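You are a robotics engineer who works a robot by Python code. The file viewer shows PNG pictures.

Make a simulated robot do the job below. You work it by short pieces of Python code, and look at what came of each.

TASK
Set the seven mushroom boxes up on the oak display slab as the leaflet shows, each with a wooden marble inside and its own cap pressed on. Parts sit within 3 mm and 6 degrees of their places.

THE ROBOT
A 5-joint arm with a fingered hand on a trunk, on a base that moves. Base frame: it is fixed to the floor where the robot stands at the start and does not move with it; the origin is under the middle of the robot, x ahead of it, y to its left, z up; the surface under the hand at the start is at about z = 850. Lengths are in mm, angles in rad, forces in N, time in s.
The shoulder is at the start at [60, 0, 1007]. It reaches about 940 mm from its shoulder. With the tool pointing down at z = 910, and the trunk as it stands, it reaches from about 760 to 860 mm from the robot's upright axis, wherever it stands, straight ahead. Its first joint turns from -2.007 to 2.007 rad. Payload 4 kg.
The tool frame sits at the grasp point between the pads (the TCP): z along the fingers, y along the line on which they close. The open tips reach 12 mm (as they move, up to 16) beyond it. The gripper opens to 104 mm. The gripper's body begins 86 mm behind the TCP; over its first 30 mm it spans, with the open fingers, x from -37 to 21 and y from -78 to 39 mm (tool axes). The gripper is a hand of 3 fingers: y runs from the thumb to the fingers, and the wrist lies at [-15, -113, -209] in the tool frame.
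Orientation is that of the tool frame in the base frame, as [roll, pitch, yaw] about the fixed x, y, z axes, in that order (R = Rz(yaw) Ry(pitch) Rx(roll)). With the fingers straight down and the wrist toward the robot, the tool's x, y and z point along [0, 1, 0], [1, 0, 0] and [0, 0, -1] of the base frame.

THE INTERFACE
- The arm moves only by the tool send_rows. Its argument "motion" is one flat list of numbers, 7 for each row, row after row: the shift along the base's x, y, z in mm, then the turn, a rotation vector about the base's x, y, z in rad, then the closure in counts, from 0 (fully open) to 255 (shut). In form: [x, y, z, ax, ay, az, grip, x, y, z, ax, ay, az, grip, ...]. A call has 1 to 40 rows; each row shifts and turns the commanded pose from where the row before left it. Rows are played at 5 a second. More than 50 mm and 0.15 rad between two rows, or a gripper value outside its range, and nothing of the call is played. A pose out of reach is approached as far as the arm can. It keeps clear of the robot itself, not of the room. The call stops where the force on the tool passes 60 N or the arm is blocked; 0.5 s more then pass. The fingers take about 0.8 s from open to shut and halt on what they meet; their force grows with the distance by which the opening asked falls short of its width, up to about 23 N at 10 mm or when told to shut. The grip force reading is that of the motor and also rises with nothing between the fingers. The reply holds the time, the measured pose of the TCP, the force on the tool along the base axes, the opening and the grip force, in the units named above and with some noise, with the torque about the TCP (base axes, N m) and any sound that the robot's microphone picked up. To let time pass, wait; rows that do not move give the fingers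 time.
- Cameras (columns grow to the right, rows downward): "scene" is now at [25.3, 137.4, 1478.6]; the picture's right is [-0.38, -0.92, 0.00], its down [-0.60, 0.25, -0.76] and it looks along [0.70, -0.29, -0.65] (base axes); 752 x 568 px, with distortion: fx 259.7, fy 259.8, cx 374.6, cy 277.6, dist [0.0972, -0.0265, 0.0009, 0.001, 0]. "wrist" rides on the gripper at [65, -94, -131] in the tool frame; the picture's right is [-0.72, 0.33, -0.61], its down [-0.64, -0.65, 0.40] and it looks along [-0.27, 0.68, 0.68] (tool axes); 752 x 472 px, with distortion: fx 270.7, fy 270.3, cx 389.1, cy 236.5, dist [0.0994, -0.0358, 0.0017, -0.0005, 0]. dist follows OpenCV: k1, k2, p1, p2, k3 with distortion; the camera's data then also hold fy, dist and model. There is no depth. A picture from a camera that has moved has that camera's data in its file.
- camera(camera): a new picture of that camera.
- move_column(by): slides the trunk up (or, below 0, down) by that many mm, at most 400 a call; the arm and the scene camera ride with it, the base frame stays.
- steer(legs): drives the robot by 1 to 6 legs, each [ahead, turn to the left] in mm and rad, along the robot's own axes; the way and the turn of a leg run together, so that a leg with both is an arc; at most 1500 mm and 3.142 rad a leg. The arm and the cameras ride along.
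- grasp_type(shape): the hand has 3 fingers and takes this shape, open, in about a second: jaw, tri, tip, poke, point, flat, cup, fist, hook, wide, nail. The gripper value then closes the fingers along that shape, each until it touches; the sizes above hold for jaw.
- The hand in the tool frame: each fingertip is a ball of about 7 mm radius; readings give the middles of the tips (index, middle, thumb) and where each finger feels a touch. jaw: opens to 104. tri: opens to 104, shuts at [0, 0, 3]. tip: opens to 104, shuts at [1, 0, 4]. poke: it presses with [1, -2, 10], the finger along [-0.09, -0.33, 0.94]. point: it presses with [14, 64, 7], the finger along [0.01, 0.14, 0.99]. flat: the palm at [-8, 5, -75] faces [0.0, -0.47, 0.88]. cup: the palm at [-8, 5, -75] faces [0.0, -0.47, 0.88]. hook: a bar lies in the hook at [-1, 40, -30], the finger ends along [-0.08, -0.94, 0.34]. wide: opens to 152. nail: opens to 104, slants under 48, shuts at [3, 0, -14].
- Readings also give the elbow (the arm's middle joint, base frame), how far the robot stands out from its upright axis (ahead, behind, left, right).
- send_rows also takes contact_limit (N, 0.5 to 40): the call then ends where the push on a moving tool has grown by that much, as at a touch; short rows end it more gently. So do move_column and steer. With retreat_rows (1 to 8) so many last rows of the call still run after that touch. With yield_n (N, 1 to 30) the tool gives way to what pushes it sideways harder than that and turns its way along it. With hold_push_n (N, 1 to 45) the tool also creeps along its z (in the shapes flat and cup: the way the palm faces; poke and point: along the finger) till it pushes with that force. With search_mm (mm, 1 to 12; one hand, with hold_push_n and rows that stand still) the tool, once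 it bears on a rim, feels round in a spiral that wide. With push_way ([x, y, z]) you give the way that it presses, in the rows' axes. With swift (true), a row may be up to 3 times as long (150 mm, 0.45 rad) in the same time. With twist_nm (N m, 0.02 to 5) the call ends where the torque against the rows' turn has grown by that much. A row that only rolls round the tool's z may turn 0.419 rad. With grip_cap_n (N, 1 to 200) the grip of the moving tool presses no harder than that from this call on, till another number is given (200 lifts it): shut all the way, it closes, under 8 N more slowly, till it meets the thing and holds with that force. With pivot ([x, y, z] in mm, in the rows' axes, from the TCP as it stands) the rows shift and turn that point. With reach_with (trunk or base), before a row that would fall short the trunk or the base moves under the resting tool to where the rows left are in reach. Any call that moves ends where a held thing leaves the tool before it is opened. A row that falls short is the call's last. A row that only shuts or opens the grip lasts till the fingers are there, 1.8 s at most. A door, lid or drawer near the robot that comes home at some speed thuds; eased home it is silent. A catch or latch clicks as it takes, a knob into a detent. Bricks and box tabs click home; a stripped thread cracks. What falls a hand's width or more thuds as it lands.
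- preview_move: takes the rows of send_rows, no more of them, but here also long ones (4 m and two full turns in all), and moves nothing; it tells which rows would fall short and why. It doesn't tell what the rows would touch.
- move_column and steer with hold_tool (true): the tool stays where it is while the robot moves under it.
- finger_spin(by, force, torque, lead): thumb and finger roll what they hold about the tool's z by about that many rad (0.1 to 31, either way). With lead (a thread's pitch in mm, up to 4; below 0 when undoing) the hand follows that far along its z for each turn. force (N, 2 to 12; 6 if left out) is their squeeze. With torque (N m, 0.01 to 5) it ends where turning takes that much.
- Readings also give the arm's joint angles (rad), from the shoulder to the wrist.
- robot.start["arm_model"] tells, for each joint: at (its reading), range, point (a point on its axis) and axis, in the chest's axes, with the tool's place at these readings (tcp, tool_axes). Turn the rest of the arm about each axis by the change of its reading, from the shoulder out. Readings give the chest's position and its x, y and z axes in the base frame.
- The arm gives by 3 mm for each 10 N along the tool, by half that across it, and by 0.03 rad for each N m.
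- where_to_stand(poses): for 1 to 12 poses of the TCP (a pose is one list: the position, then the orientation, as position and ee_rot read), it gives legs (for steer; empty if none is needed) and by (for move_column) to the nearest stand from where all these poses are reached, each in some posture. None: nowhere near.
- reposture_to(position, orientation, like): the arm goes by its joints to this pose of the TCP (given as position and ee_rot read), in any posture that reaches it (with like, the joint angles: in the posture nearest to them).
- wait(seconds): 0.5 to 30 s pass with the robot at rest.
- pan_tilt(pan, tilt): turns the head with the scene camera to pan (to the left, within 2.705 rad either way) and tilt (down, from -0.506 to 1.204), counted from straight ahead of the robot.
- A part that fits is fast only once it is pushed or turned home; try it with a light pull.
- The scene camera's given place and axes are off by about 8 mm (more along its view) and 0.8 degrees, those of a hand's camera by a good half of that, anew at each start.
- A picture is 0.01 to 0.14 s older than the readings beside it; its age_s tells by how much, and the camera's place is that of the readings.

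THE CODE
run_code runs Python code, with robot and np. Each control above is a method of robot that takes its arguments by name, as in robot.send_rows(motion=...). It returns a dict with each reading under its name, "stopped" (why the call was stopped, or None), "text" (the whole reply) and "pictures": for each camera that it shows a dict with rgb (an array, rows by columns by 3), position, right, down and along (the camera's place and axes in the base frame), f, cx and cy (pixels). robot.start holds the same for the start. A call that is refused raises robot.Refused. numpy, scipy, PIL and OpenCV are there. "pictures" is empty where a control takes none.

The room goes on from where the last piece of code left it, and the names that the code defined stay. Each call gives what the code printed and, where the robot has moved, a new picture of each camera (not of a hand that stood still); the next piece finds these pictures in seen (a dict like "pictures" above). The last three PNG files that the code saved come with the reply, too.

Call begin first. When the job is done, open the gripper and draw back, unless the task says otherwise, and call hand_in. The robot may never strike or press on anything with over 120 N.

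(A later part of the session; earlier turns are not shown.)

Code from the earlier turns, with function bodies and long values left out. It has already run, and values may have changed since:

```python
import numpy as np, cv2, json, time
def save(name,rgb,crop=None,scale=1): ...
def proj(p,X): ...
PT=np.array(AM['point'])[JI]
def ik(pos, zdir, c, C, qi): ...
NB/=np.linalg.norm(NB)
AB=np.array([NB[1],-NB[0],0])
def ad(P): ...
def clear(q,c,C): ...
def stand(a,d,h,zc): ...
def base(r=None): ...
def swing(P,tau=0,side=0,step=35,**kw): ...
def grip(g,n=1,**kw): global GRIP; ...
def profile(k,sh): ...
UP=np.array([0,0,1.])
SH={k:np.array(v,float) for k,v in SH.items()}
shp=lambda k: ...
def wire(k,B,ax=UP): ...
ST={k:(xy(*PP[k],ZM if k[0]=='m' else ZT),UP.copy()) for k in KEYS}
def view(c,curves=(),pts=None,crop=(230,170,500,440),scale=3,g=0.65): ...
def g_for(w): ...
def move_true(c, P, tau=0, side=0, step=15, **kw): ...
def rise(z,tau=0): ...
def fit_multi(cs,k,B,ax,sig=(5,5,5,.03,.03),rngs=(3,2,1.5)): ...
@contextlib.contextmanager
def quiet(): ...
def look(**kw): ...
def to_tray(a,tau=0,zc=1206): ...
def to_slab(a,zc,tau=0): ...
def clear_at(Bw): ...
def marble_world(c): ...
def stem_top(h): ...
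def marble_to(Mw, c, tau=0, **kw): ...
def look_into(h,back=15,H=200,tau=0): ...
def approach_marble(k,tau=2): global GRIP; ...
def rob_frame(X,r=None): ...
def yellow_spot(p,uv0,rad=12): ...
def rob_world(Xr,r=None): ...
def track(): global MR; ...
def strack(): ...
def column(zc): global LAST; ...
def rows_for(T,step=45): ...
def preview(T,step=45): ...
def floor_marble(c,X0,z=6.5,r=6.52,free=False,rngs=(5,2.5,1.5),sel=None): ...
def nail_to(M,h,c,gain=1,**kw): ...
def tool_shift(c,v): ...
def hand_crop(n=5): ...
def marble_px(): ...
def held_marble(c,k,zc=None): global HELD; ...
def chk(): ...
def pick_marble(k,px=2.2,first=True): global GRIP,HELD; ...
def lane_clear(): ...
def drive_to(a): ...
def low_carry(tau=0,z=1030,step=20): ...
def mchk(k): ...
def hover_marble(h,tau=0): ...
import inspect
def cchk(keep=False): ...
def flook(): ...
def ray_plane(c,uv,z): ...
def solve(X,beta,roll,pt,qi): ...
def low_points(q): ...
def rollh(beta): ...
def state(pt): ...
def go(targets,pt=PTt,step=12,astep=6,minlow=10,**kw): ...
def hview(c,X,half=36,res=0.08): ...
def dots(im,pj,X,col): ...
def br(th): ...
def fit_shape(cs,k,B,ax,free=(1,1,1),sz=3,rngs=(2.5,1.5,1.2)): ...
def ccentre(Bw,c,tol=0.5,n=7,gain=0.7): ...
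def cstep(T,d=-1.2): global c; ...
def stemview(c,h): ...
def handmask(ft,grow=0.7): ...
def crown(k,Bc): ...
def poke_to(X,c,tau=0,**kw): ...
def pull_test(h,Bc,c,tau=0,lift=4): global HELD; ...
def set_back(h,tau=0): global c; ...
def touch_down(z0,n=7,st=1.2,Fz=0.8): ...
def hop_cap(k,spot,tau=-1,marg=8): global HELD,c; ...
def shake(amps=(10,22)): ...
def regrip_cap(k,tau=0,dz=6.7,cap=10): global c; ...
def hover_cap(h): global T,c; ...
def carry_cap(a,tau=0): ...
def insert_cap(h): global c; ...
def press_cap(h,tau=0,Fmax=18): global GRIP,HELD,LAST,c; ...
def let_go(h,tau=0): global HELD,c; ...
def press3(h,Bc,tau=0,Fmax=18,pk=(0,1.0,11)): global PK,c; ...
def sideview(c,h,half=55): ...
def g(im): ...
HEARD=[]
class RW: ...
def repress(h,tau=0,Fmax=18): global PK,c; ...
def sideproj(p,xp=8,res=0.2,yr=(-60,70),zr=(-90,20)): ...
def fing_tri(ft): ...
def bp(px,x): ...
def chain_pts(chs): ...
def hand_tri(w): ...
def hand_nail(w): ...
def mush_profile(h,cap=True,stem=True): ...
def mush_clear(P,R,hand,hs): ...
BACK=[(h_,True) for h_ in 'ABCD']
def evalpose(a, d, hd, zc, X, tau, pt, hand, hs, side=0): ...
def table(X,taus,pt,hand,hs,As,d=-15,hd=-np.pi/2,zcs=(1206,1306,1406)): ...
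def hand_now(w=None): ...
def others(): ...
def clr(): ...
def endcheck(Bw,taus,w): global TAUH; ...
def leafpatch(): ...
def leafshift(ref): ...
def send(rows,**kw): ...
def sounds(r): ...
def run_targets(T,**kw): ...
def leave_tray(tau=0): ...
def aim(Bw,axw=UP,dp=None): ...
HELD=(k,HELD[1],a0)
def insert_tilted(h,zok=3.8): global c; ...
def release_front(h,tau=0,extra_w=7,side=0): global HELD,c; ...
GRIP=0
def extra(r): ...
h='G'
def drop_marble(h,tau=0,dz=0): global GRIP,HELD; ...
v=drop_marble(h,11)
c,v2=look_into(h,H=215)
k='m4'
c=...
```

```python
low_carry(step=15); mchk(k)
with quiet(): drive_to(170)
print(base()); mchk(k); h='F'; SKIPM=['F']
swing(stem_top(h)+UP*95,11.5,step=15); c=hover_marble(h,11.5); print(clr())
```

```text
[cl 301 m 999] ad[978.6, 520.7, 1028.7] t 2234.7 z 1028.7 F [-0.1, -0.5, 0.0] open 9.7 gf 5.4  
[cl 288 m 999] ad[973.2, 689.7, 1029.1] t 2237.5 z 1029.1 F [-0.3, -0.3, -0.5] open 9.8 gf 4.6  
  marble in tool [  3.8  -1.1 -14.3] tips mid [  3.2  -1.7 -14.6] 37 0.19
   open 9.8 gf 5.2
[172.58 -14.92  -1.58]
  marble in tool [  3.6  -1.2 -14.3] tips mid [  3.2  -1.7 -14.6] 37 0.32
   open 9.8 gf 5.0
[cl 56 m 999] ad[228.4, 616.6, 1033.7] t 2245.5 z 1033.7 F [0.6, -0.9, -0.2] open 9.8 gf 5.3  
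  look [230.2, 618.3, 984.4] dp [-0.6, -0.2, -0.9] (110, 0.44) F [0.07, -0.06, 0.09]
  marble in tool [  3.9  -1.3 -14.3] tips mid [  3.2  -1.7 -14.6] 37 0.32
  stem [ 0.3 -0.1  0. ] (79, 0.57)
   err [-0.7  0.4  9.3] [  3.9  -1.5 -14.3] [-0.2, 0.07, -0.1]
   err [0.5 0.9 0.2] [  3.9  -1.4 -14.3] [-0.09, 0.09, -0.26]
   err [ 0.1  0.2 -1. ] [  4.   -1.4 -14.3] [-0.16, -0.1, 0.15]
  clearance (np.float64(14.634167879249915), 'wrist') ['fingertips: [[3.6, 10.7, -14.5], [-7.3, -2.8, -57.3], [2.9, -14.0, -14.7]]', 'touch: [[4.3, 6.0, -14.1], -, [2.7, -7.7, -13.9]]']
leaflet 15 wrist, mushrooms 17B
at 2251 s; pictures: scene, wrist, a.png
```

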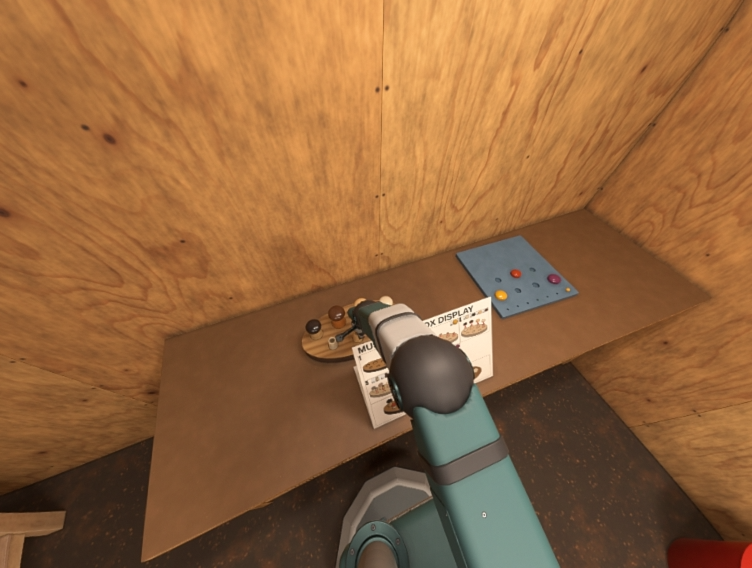

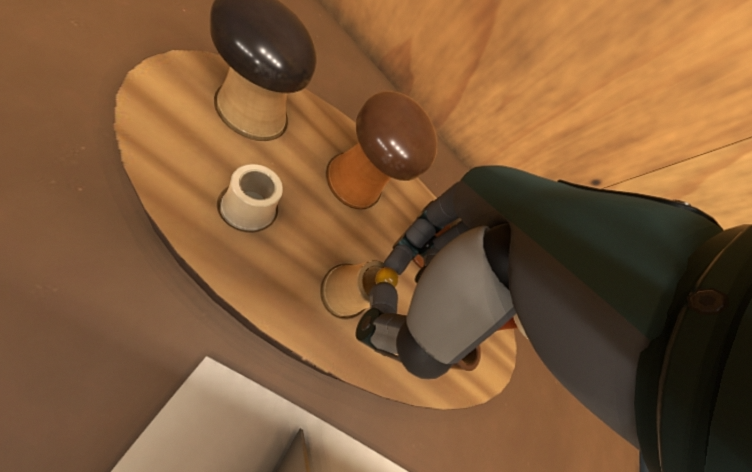

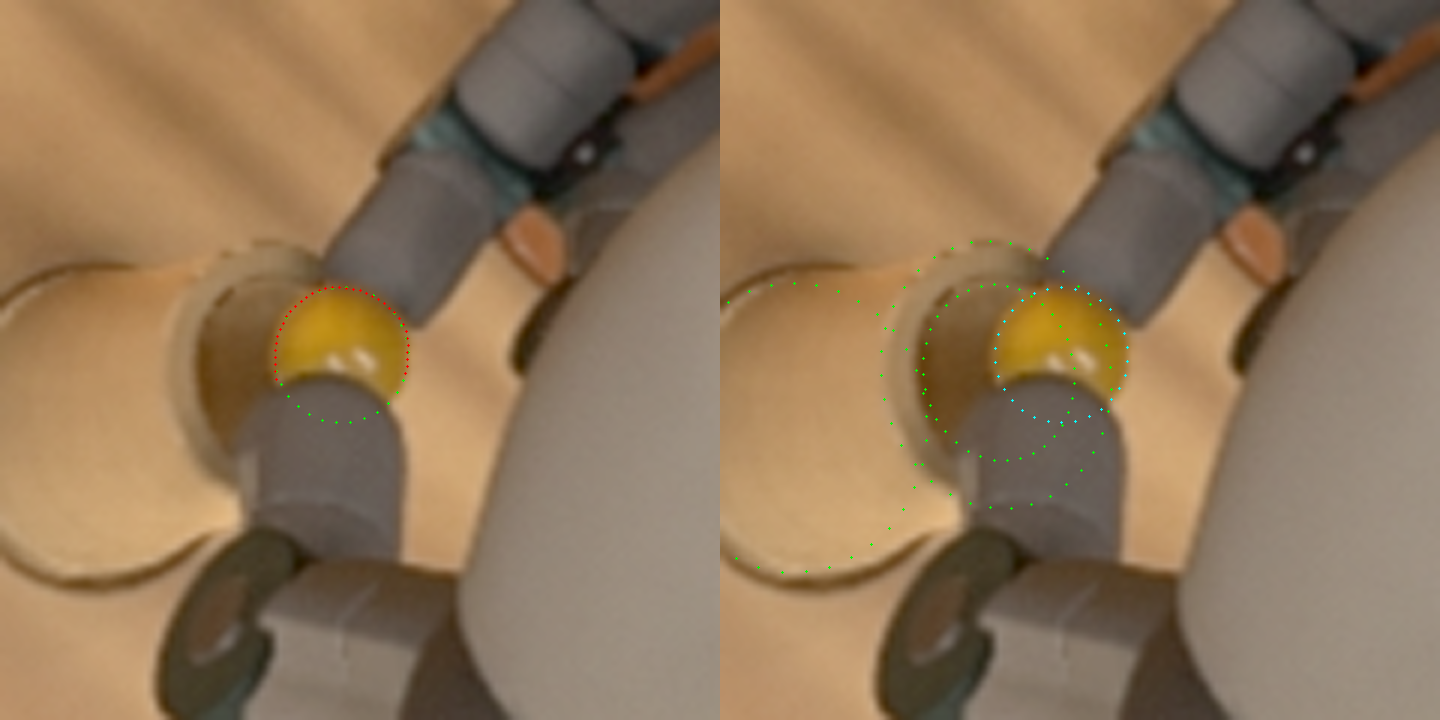

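```python
v=drop_marble(h,11.5); SKIPM=[]; c,v2=look_into(h,H=215); save('a.png',np.hstack([v,v2])); print(HEARD)
def part_clear(P,R,hand,k):
    S,r=hand; W=P+S@R.T; pr=np.c_[profile(k,shp(k))]; d=W-ST[k][0]; u=np.c_[np.linalg.norm(d[:,:2],axis=1),d[:,2]]
    D=np.linalg.norm(u[:,None]-pr[None],axis=2).min(1); ins=np.array([cv2.pointPolygonTest(np.vstack([pr,[[0,0]]]).astype(np.float32),(float(a),float(b)),False)>0 for a,b in u])
    return (np.where(ins,-D,D)-r).min()
M0=ST['m6'][0]+UP*6.5
for a in (1004,850,750,700,650,600):
    c_,C_=stand(a,-15,-np.pi/2,1306); P=M0-UP*13.7; u=P-(c_+C_@PT[0]); u[2]=0; u/=np.linalg.norm(u); uu=C_.T@u
    q,R,e=ik(P,-UP,c_,C_,np.array([-np.arctan2(uu[1],uu[0]),.9,1.2,.3,0])); P=M0-R@np.array([2.7,-.3,-13.7]); print(a,round(e,1),q.round(2),round(part_clear(P,R,hand_nail(22),'cF'),1),clear(q,c_,C_))
```

```text
230 10.9 0.0 ['touch: [[2.7, 5.7, -12.7], -, [3.4, -8.3, -12.1]]'] 
218 14.6 0.1 [] 
206 19.3 0.1 [] 
  look [230.6, 617.8, 936.3] dp [-0.8, -0.2, -1.2] (116, 0.43) F [0.02, -0.43, 0.47]
  look [298.4, 686.4, 1017.7] dp [-1.5, 0.1, -1.1] (50, 0.36) F [0.23, -0.16, -0.05]
[]
1004 0.0 [-1.54  1.14  1.83 -0.48  0.  ] -3.8 (np.float64(372.11450724254047), 'cam')
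850 0.0 [-1.26  1.16  1.75 -0.42  0.  ] 1.6 (np.float64(347.0786579748726), 'cam')
750 0.0 [-1.1   1.2   1.62 -0.32  0.  ] 6.4 (np.float64(336.35149578419856), 'cam')
700 0.0 [-1.03  1.23  1.52 -0.26  0.  ] 8.7 (np.float64(332.60379332364687), 'cam')
650 0.0 [-0.96  1.27  1.41 -0.18  0.  ] 11.0 (np.float64(329.7863427307387), 'cam')
600 0.0 [-0.9   1.33  1.26 -0.09 -0.  ] 13.1 (np.float64(326.348734858307), 'fore')
at 2257 s; pictures: scene, wrist, a.png
```

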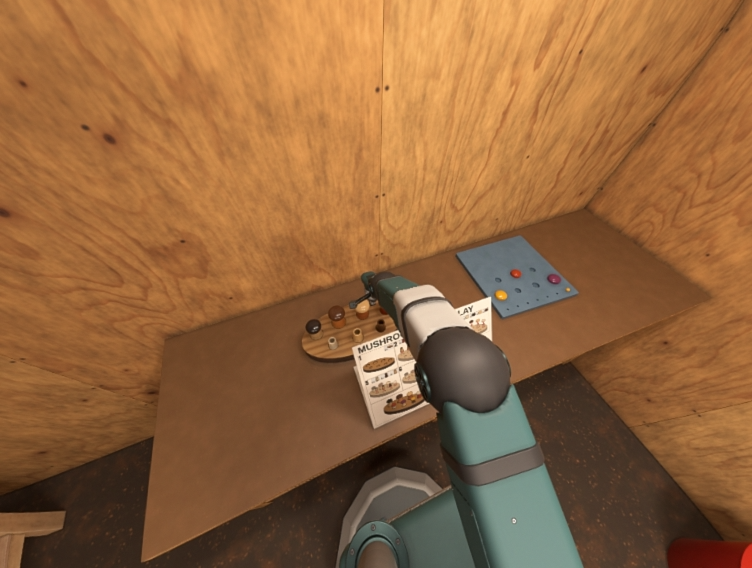

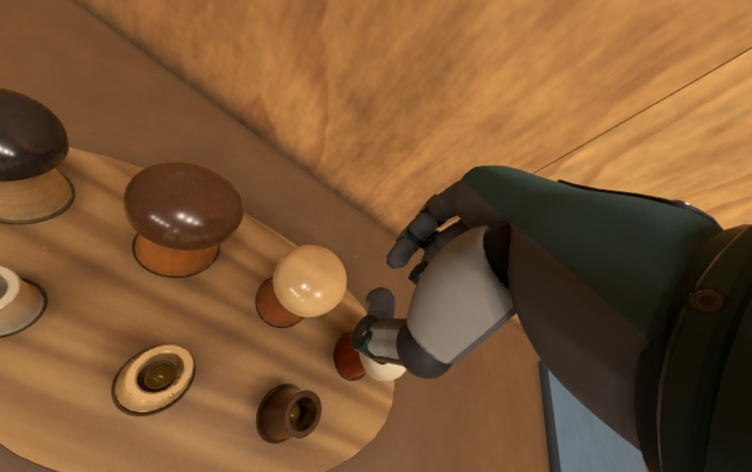

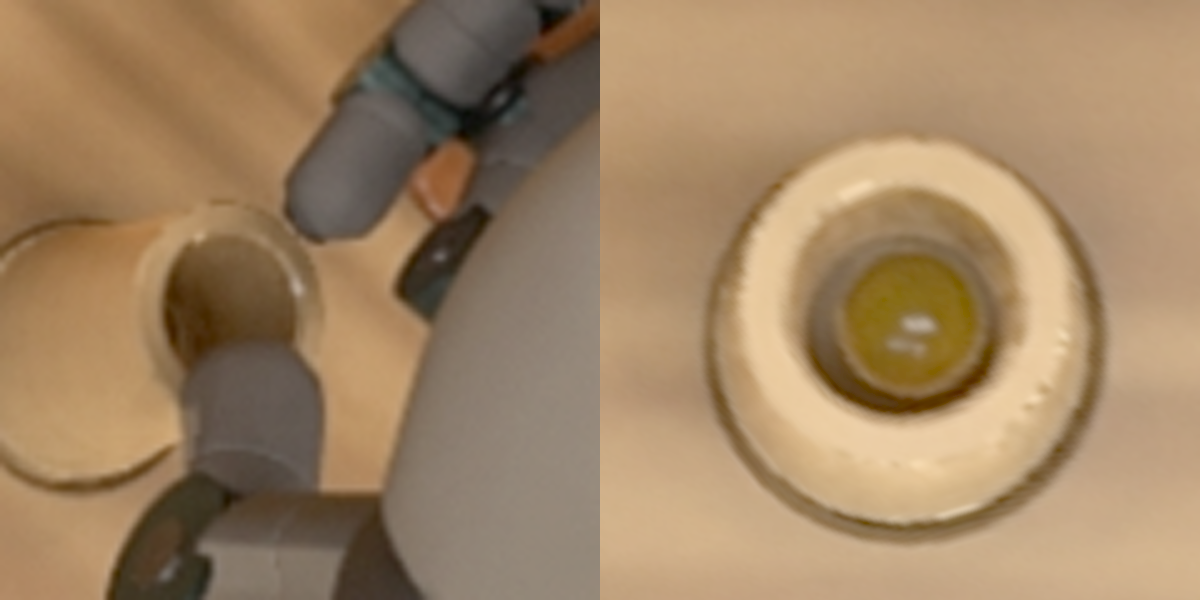

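```python
low_carry(); k='m6'
with quiet(): drive_to(660)
print(base()); swing(ST[k][0]+UP*110,0,step=25); c=pick_marble(k,px=2.6)
for i in range(3):
    LAST=robot.wait(seconds=2); c=look(skip=(k,)); M=held_marble(c,k); print(LAST['opening'],LAST['grip_force'])
```

```text
[cl 77 m 999] ad[232.5, 686.8, 1029.0] t 2258.5 z 1029.0 F [-0.3, 0.1, -1.0] open 19.3 gf 0.1  
[663.89 -13.65  -1.56]
[cl 95 m 999] ad[1064.9, 520.0, 977.9] t 2267.1 z 977.9 F [0.0, -0.2, -0.4] open 19.3 gf 0.1  
  before [ 2.4 -0.3 -9.6] 4
  look [1066.8, 518.1, 861.1] dp [0.5, 0.6, -0.2] (65, 0.35) F [-0.24, -0.65, 3.82]
  pressed [  2.5  -0.8 -13.5] ['fingertips: [[1.8, 18.2, -14.7], [-7.7, -3.6, -48.3], [2.3, -18.0, -15.1]]', 'touch: [[5.7, 13.9, -6.8], -, [2.9, -18.7, -7.1]]']
 t 2278.2 z 860.9 F [0.73, -0.57, 2.26] open 10.8 gf 4.4  
  look [1066.4, 517.4, 871.6] dp [-1.0, 1.2, 0.3] (46, 0.43) F [0.0, 0.6, -0.06]
10.2 4.6 ['fingertips: [[2.8, 11.1, -13.9], [-7.8, -3.6, -55.7], [3.1, -14.0, -15.1]]', 'touch: [[3.3, 5.9, -14.5], -, [3.1, -8.5, -14.8]]']
  marble in tool [  2.8  -0.4 -14.2] tips mid [  3.   -1.5 -14.5] 37 0.29
  look [1066.4, 517.4, 871.6] dp [-1.0, 1.2, 0.4] (46, 0.43) F [0.24, 0.2, -0.01]
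  marble in tool [  2.8  -0.4 -14.2] tips mid [  3.   -1.5 -14.5] 37 0.27
10.2 4.7
  look [1066.4, 517.5, 871.5] dp [-1.0, 1.2, 0.3] (46, 0.44) F [-0.15, -0.04, 0.13]
  marble in tool [  2.8  -0.4 -14.2] tips mid [  3.   -1.5 -14.5] 37 0.29
10.2 5.0
  look [1066.5, 517.5, 871.5] dp [-1.1, 1.1, 0.3] (46, 0.44) F [-0.23, 0.51, -0.51]
  marble in tool [  2.5  -0.3 -14.2] tips mid [  3.2  -1.4 -14.4] 37 0.26
10.1 5.3
at 2287 s; pictures: scene, wrist, b.png
```

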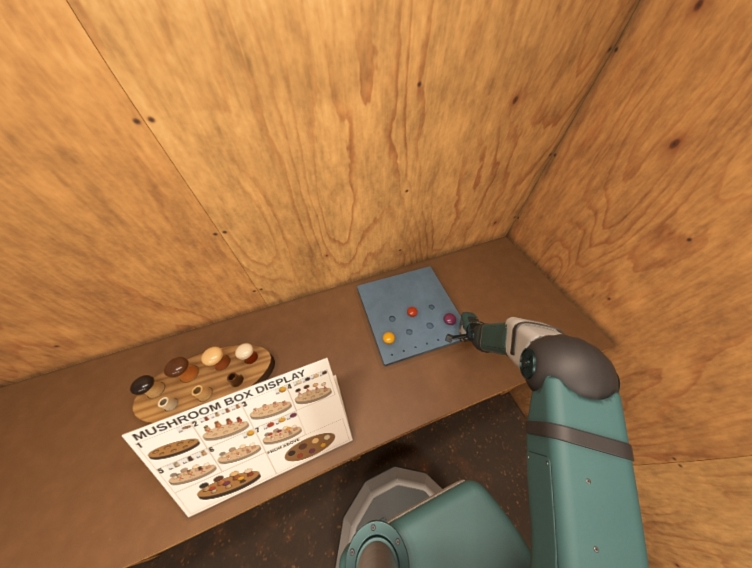

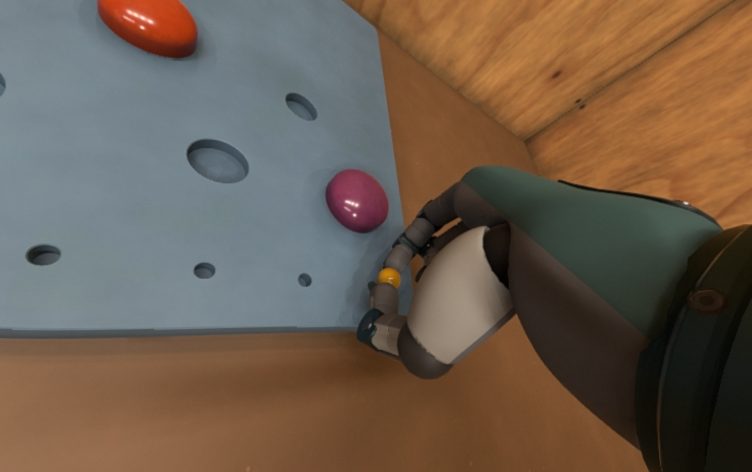

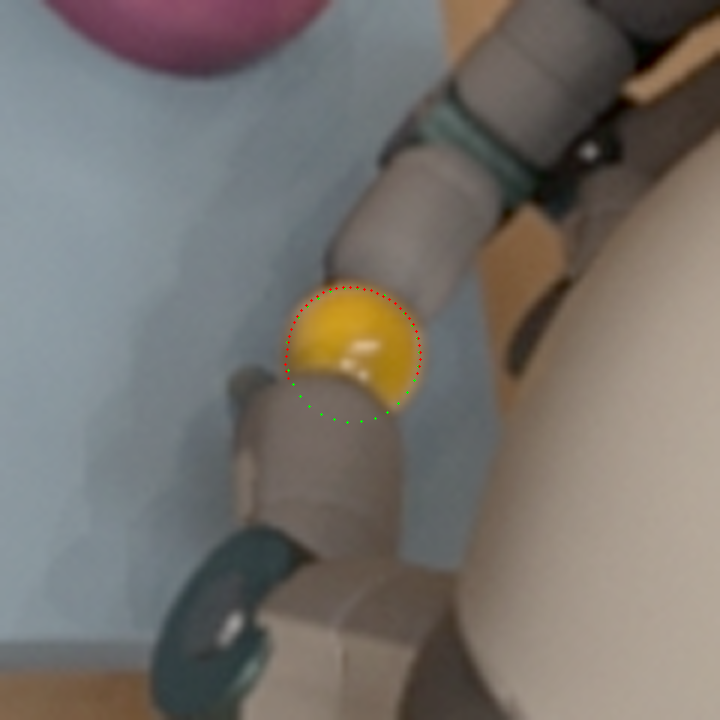

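```python
X=stem_top('E')+UP*10; table(X,(0,3,6),np.array([2.7,-1,-14]),hand_nail(20),BACK,range(-300,1,50),zcs=(1306,))
X=stem_top('E')+UP*4; table(X,(0,3),np.array([0,0,3.5]),hand_tri(2*SH['cE'][0]+8),BACK,range(-300,1,50),zcs=(1306,))
low_carry(step=15); mchk(k)
with quiet(): drive_to(-200)
print(base()); mchk(k)
```

```text
a      -300     -250     -200     -150     -100      -50        0
t  0 1306   38/ 2B   32/ 2B   25/ 2B   18/ 3B   10/ 4B    2/ 6B   -6/ 9B
t  3 1306   36/-1B   31/-1B   25/-0B   18/ 1B   12/ 2B    5/ 4B   -2/ 7B
t  6 1306   37/-3B   31/-3B   26/-3B   20/-2B   15/ 0B    9/ 2B    4/ 5B
        a      -300     -250     -200     -150     -100      -50        0
t  0 1306   39/ 7B   34/ 7B   28/ 6B   22/ 6B   15/ 6B    9/ 6B    2/ 7B
t  3 1306   39/ 4B   34/ 5B   29/ 4B   24/ 3B   18/ 3B   12/ 4B    6/ 5B
[cl 338 m 999] ad[1067.5, 516.7, 1030.2] t 2290.0 z 1030.2 F [0.6, -0.1, 0.2] open 9.3 gf 5.3  
[cl 86 m 999] ad[714.1, 688.1, 1031.9] t 2296.7 z 1031.9 F [-0.1, 0.2, -1.0] open 9.3 gf 5.0  
  marble in tool [  3.1  -1.3 -14.4] tips mid [  2.7  -1.6 -14.6] 37 0.21
   open 9.3 gf 4.8
[-199.5   -13.38   -1.56]
  marble in tool [  3.1  -1.4 -14.4] tips mid [  2.7  -1.6 -14.6] 36 0.24
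   open 9.3 gf 5.4
at 2306 s; pictures: scene, wrist
```

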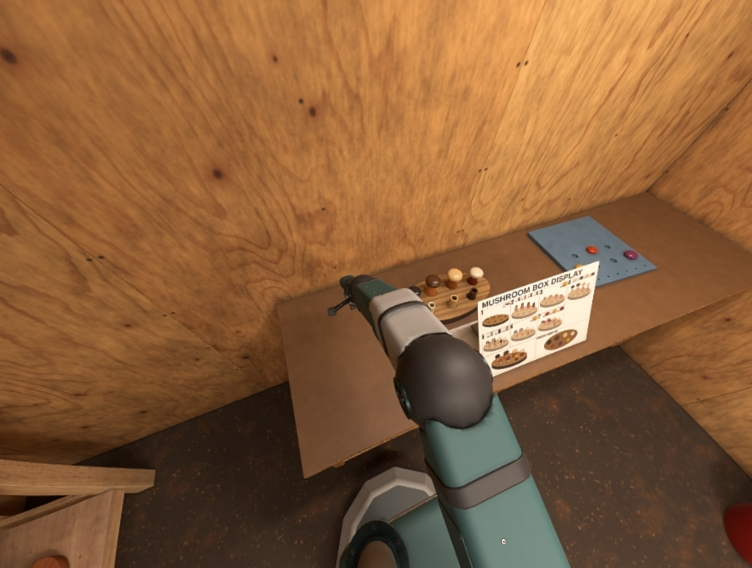

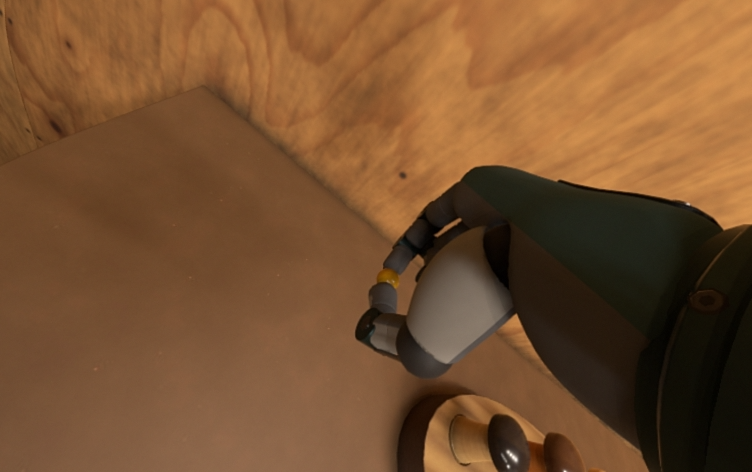

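```python
exec(inspect.getsource(hover_marble).replace("np.sin(np.radians(tau))","abs(np.sin(np.radians(tau)))"))
h='E'; SKIPM=['E']; X=stem_top('E')+UP*11; table(X,(-4,),np.array([2.7,-1,-14]),hand_nail(20),BACK,[-200],zcs=(1306,))
swing(stem_top(h)+UP*100,-4,step=15); c=hover_marble(h,-4); print(clr())
```

```text
a      -200
t -4 1306   28/ 6B
[cl 43 m 999] ad[139.1, 626.5, 1030.2] t 2310.0 z 1030.2 F [0.8, 0.6, 0.1] open 9.3 gf 4.9  
  look [142.6, 625.6, 977.6] dp [-0.4, 0.8, -0.4] (93, 0.44) F [-0.02, -0.01, -0.04]
  marble in tool [  3.3  -1.3 -14.4] tips mid [  2.7  -1.6 -14.6] 37 0.28
  stem [ 0.2 -0.2  0. ] (80, 0.56)
   err [-0.   0.9  9. ] [  3.3  -1.4 -14.4] [-0.33, 0.0, 0.27]
   err [-0.8 -0.6  0.4] [  3.4  -1.5 -14.4] [0.03, 0.11, 0.27]
   err [ 0.1 -0.6 -1.1] [  3.4  -1.5 -14.4] [-0.16, -0.08, 0.05]
  clearance (np.float64(27.674117241534518), 'roll') ['fingertips: [[3.1, 11.2, -13.9], [-8.7, -2.9, -56.9], [2.2, -14.4, -15.4]]', 'touch: [[3.4, 6.0, -13.3], -, [3.7, -8.3, -14.0]]']
leaflet 28 roll, mushrooms 7B
at 2315 s; pictures: scene, wrist, a.png
```

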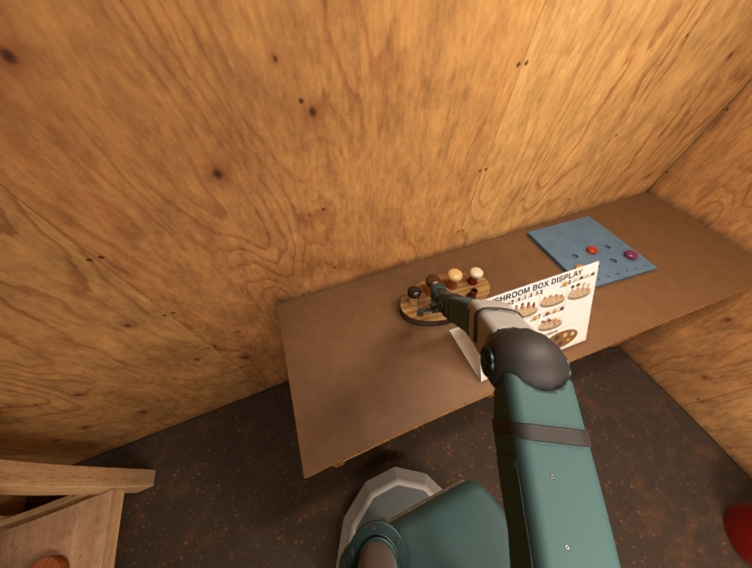

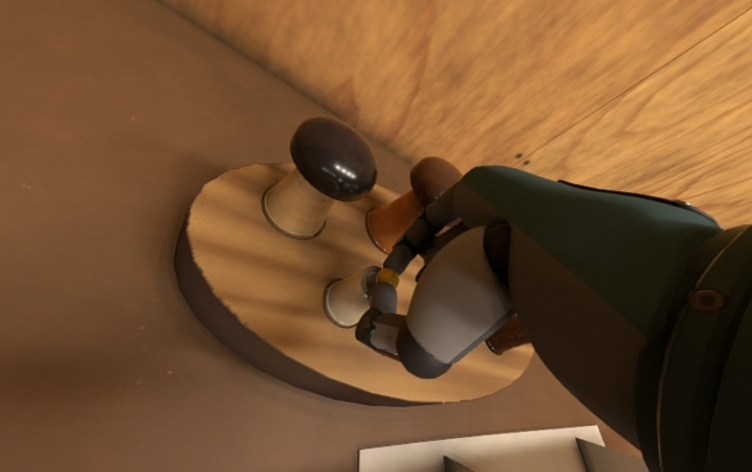

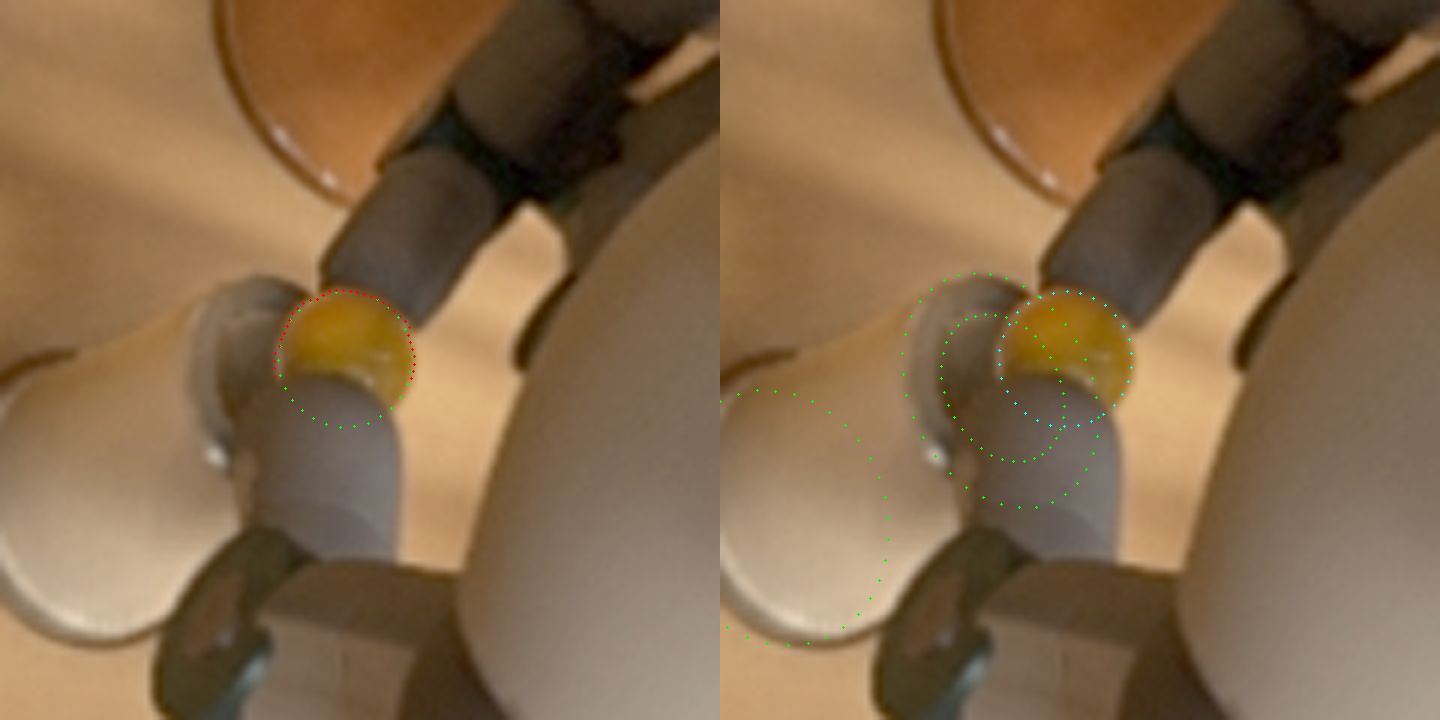

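```python
v=drop_marble(h,-4); SKIPM=[]; rise(1025,-4); c,v2=look_into(h,H=225,tau=-4); save('a.png',np.hstack([v,v2])); print(HEARD)
```

```text
230 10.3 0.0 ['touch: [[3.1, 5.2, -13.1], -, [3.5, -7.9, -13.4]]'] 
218 16.6 0.1 [] 
206 20.4 0.1 [] 
  look [143.0, 625.8, 926.4] dp [-0.4, 1.2, -0.5] (90, 0.52) F [0.08, -0.16, -0.01]
[cl 38 m 999] ad[143.3, 624.7, 1024.2] t 2321.7 z 1024.2 F [-0.3, -0.3, 0.8] open 20.5 gf 0.0  
  look [235.1, 670.6, 1029.6] dp [-0.6, 0.2, -0.9] (48, 0.33) F [-0.14, -0.06, 0.0]
[]
at 2323 s; pictures: scene, wrist, a.png
```

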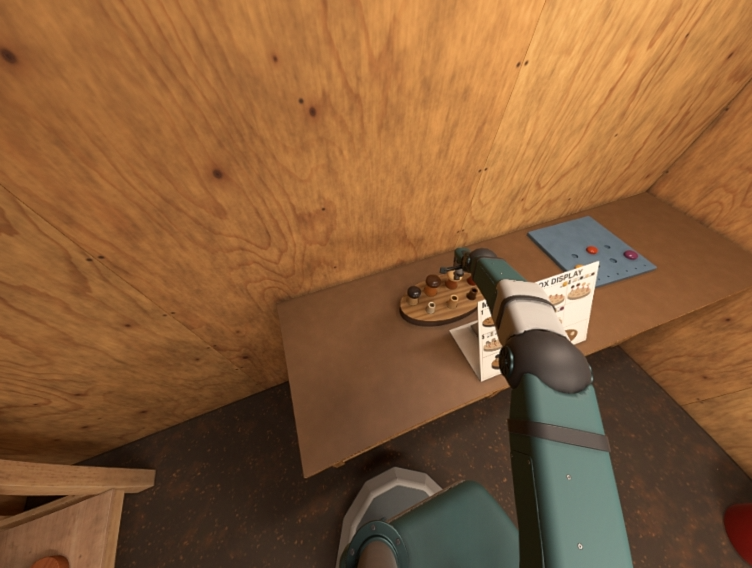

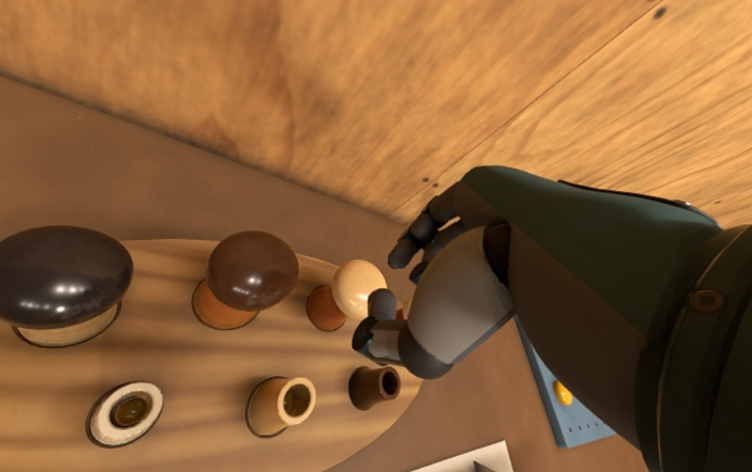

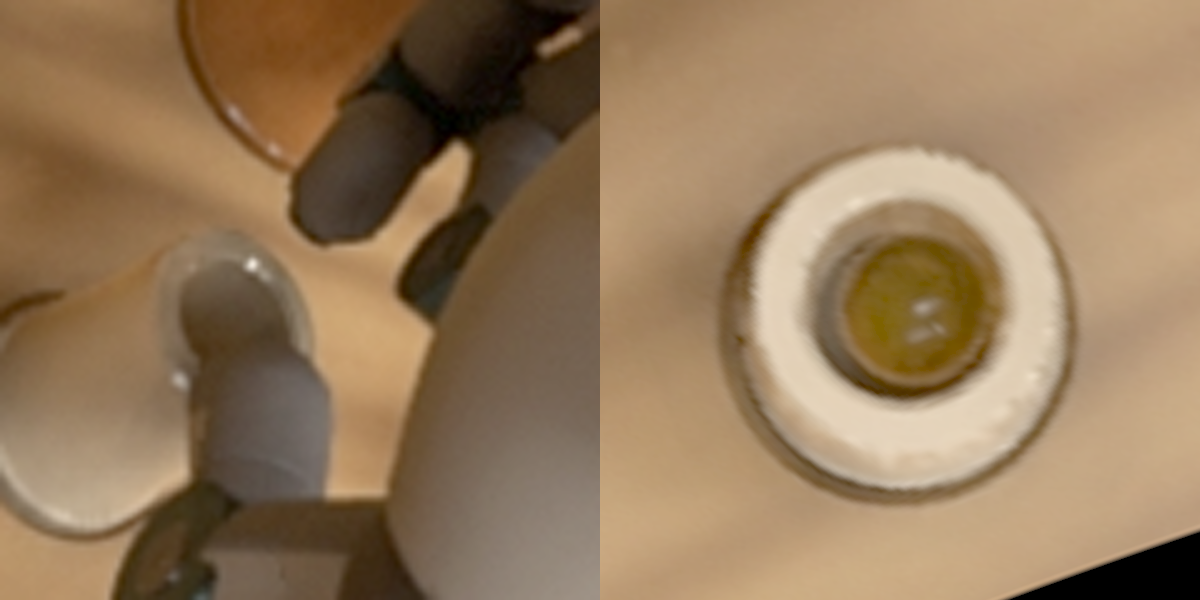

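```python
low_carry(); LAST=robot.grasp_type(shape='tri'); GRIP=0; k='cF'; grip(g_for(2*SH[k][0]+8),3)
with quiet(): drive_to(1040-60)
print(base()); hop_cap(k,(1018,602))
```

```text
[cl 65 m 999] ad[-146.0, 683.3, 1028.8] t 2328.0 z 1028.8 F [-0.1, -0.5, 0.9] open 20.5 gf 0.1  
[975.99 -17.48  -1.56]
   touched 3 [ 0.57 -0.48  1.61] ['touch: [-, -, [4.0, -37.8, 11.2]]']
  look [1055.5, 577.8, 880.5] dp [-0.4, 0.3, -0.0] (48, 0.51) F [0.47, -0.05, 1.38]
   tcp over tray 11.7
['fingertips: [[8.8, 26.7, 4.0], [-8.6, 26.2, 3.6], [-0.2, -29.2, 2.8]]', 'touch: [[8.2, 20.7, 4.5], [-8.3, 20.6, 4.4], [0.3, -26.2, 5.5]]'] 38.6
  held cF [-1.2 -0.1 11.6] [ 0.01  0.01 -1.  ]
  look [1055.2, 578.4, 891.2] dp [-0.5, 1.0, -0.4] (31, 0.33) F [0.06, -0.12, -0.55]
  fit (38, 0.56) base [1056.3  575.6  879.6] axis [-0.01 -0.03  1.  ]
[cl 331 m 999] ad[1017.6, 606.0, 892.6] t 2358.7 z 892.6 F [0.2, 0.5, -0.3] open 37.4 gf 6.7  
   touched 0 [-0.12  0.33  1.15] ['touch: [[7.4, 19.2, 5.6], [-7.9, 19.8, 5.5], [-0.8, -22.4, 4.8]]']
  look [1017.5, 606.0, 889.7] dp [-0.3, 1.2, -0.6] (29, 0.36) F [-0.55, -0.18, 0.91]
   cap base over tray 9.3
  look [1017.5, 606.1, 889.4] dp [-0.3, 1.1, -0.6] (30, 0.35) F [-0.03, -0.12, -0.34]
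   stands [1019.2  606.2  874.9] (57, 0.43)
at 2363 s; pictures: scene, wrist, a.png
```

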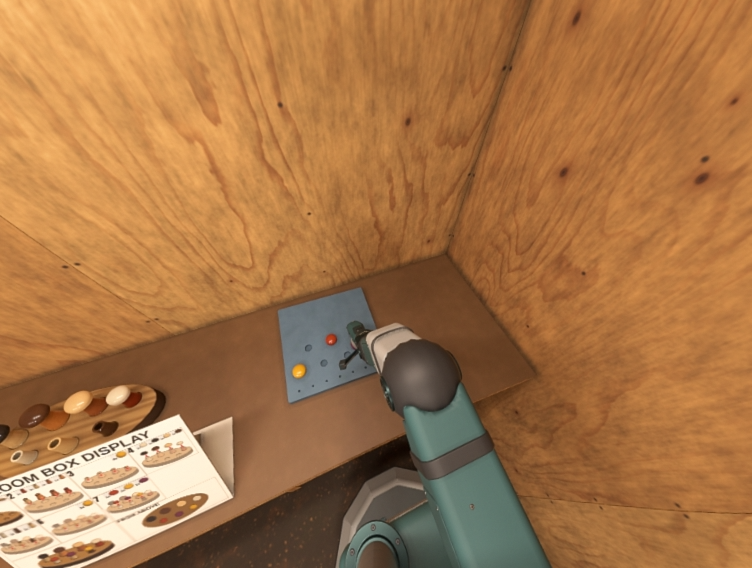

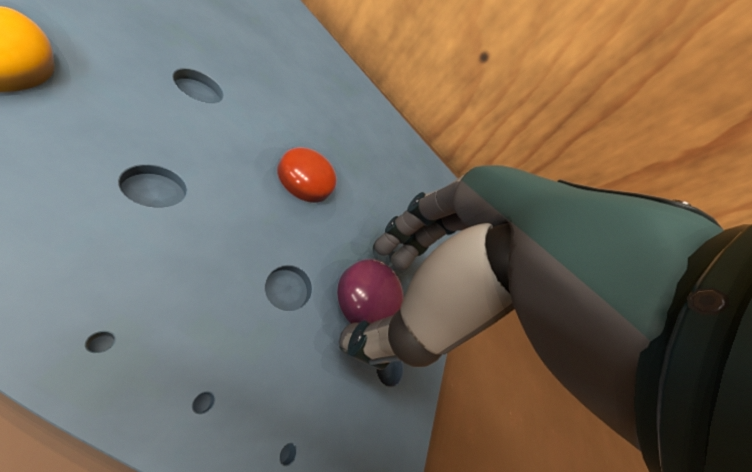

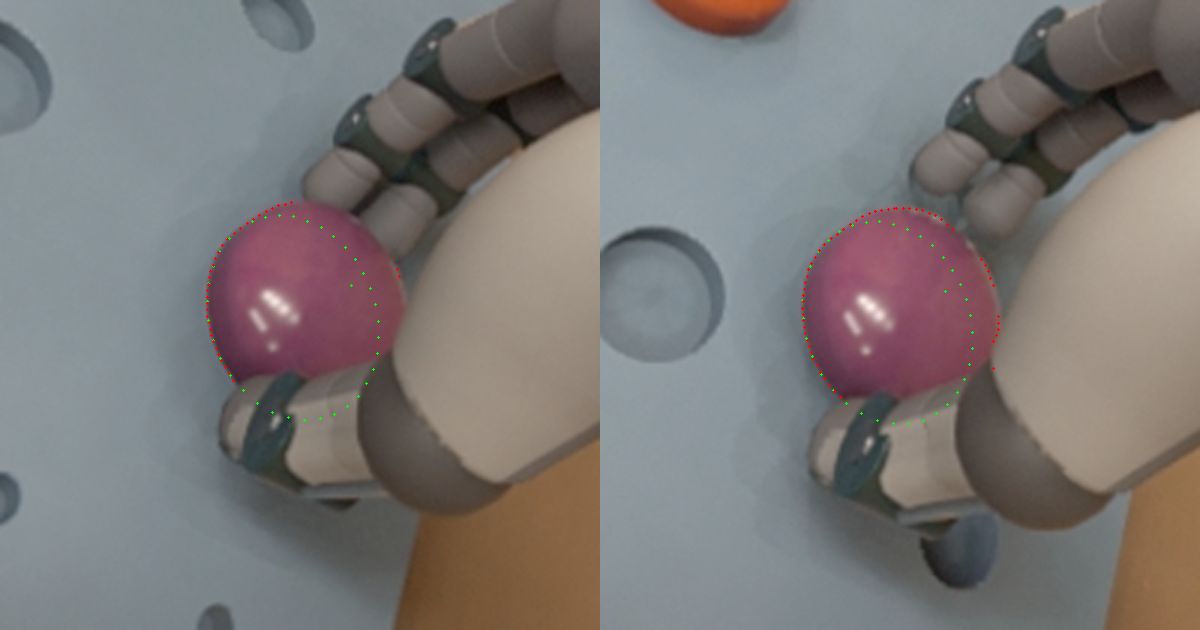

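```python
cs=[c]; B=ST[k][0]
for d in (UP*45,UP*45+AB*45,UP*40-NB*40+AB*20,UP*28):
    move_true(c,B+d,3,step=12,verbose=False); c=look(skip=(k,)); cs.append(c)
Bf,ax,q=fit_multi(cs,k,B,UP,sig=(3,3,4,.03,.03)); print(ad(Bf).round(1),ad(ax).round(3),q)
save('a.png',np.hstack([view(cc,[wire(k,Bf,ax)],None,(250,190,450,400),3) for cc in cs[2:]]))
```

```text
look [1018.6, 605.6, 919.2] dp [-0.1, 0.7, -0.3] (30, 0.27) F [0.09, -0.14, -0.2]
  look [1064.1, 606.3, 920.0] dp [-0.4, 0.7, -0.4] (30, 0.27) F [0.43, 0.13, 0.1]
  look [1039.5, 567.4, 914.5] dp [-0.1, 0.1, -0.4] (31, 0.32) F [0.02, -0.12, 0.45]
  look [1019.6, 605.0, 903.8] dp [-1.0, 0.8, -0.7] (30, 0.36) F [-0.07, -0.14, 0.34]
[1019.   606.1  874.7] [0.01 0.   1.  ] (336, 0.47, [0.23, 0.08, 0.32, 1.45, 1.11])
at 2369 s; pictures: scene, wrist, a.png
```

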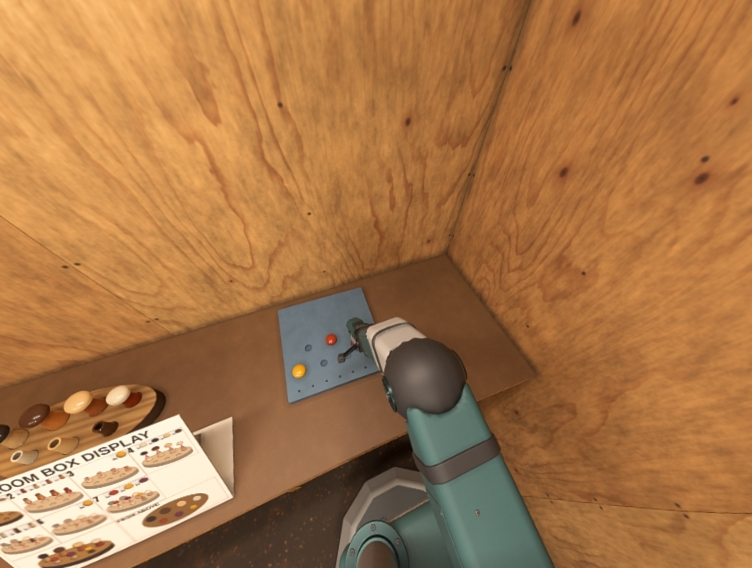

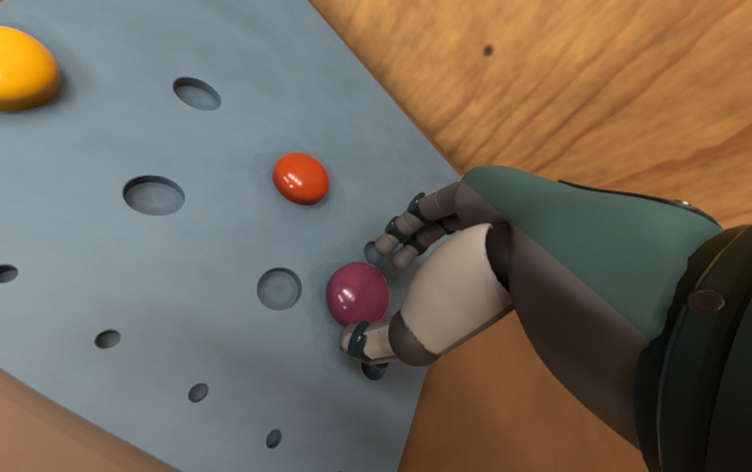

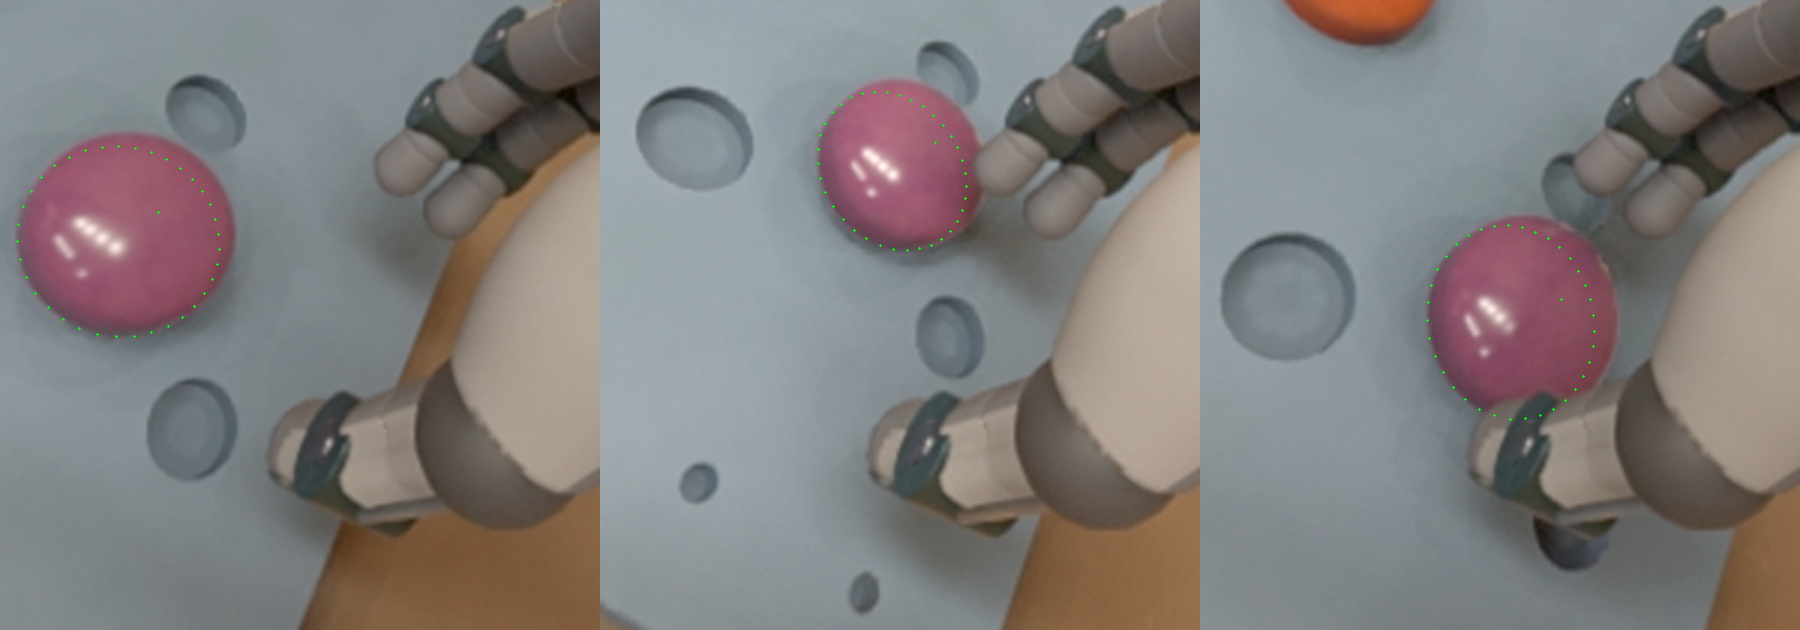

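```python
ST[k]=(Bf,UP.copy()); move_true(c,Bf+UP*14,3,step=6); c=look(); regrip_cap(k,3,dz=7.2)
```

```text
[cl 334 m 999] ad[1020.9, 605.7, 890.4] t 2370.2 z 890.4 F [-0.5, 0.5, 0.2] open 50.9 gf 0.1  
  look [1019.5, 606.0, 888.9] dp [-0.3, 1.4, -1.5] (52, 0.51) F [-0.17, 0.33, -0.01]
    [0.2 0.5 6.4] [0.22, 0.1, -0.26]
['fingertips: [[7.5, 26.5, 3.4], [-8.6, 27.2, 4.3], [0.1, -27.2, 2.9]]', 'touch: [[7.1, 21.6, 2.5], [-7.3, 21.8, 3.2], [-0.9, -21.6, 1.8]]'] 39.3
  held cF [-0.   1.4  6.3] [-0.   -0.05 -1.  ]
   cap in tool [-0.1  1.4  6.3] [ 0.01 -0.04 -1.  ] model [-0.   1.4  6.3] [-0.   -0.05 -1.  ] open 39.3 10.8
   cap in tool [-0.2  1.3  6.3] [ 0.01 -0.04 -1.  ] model [-0.   1.4  6.3] [-0.   -0.05 -1.  ] open 39.3 9.6
at 2377 s; pictures: scene, wrist, b.png
```

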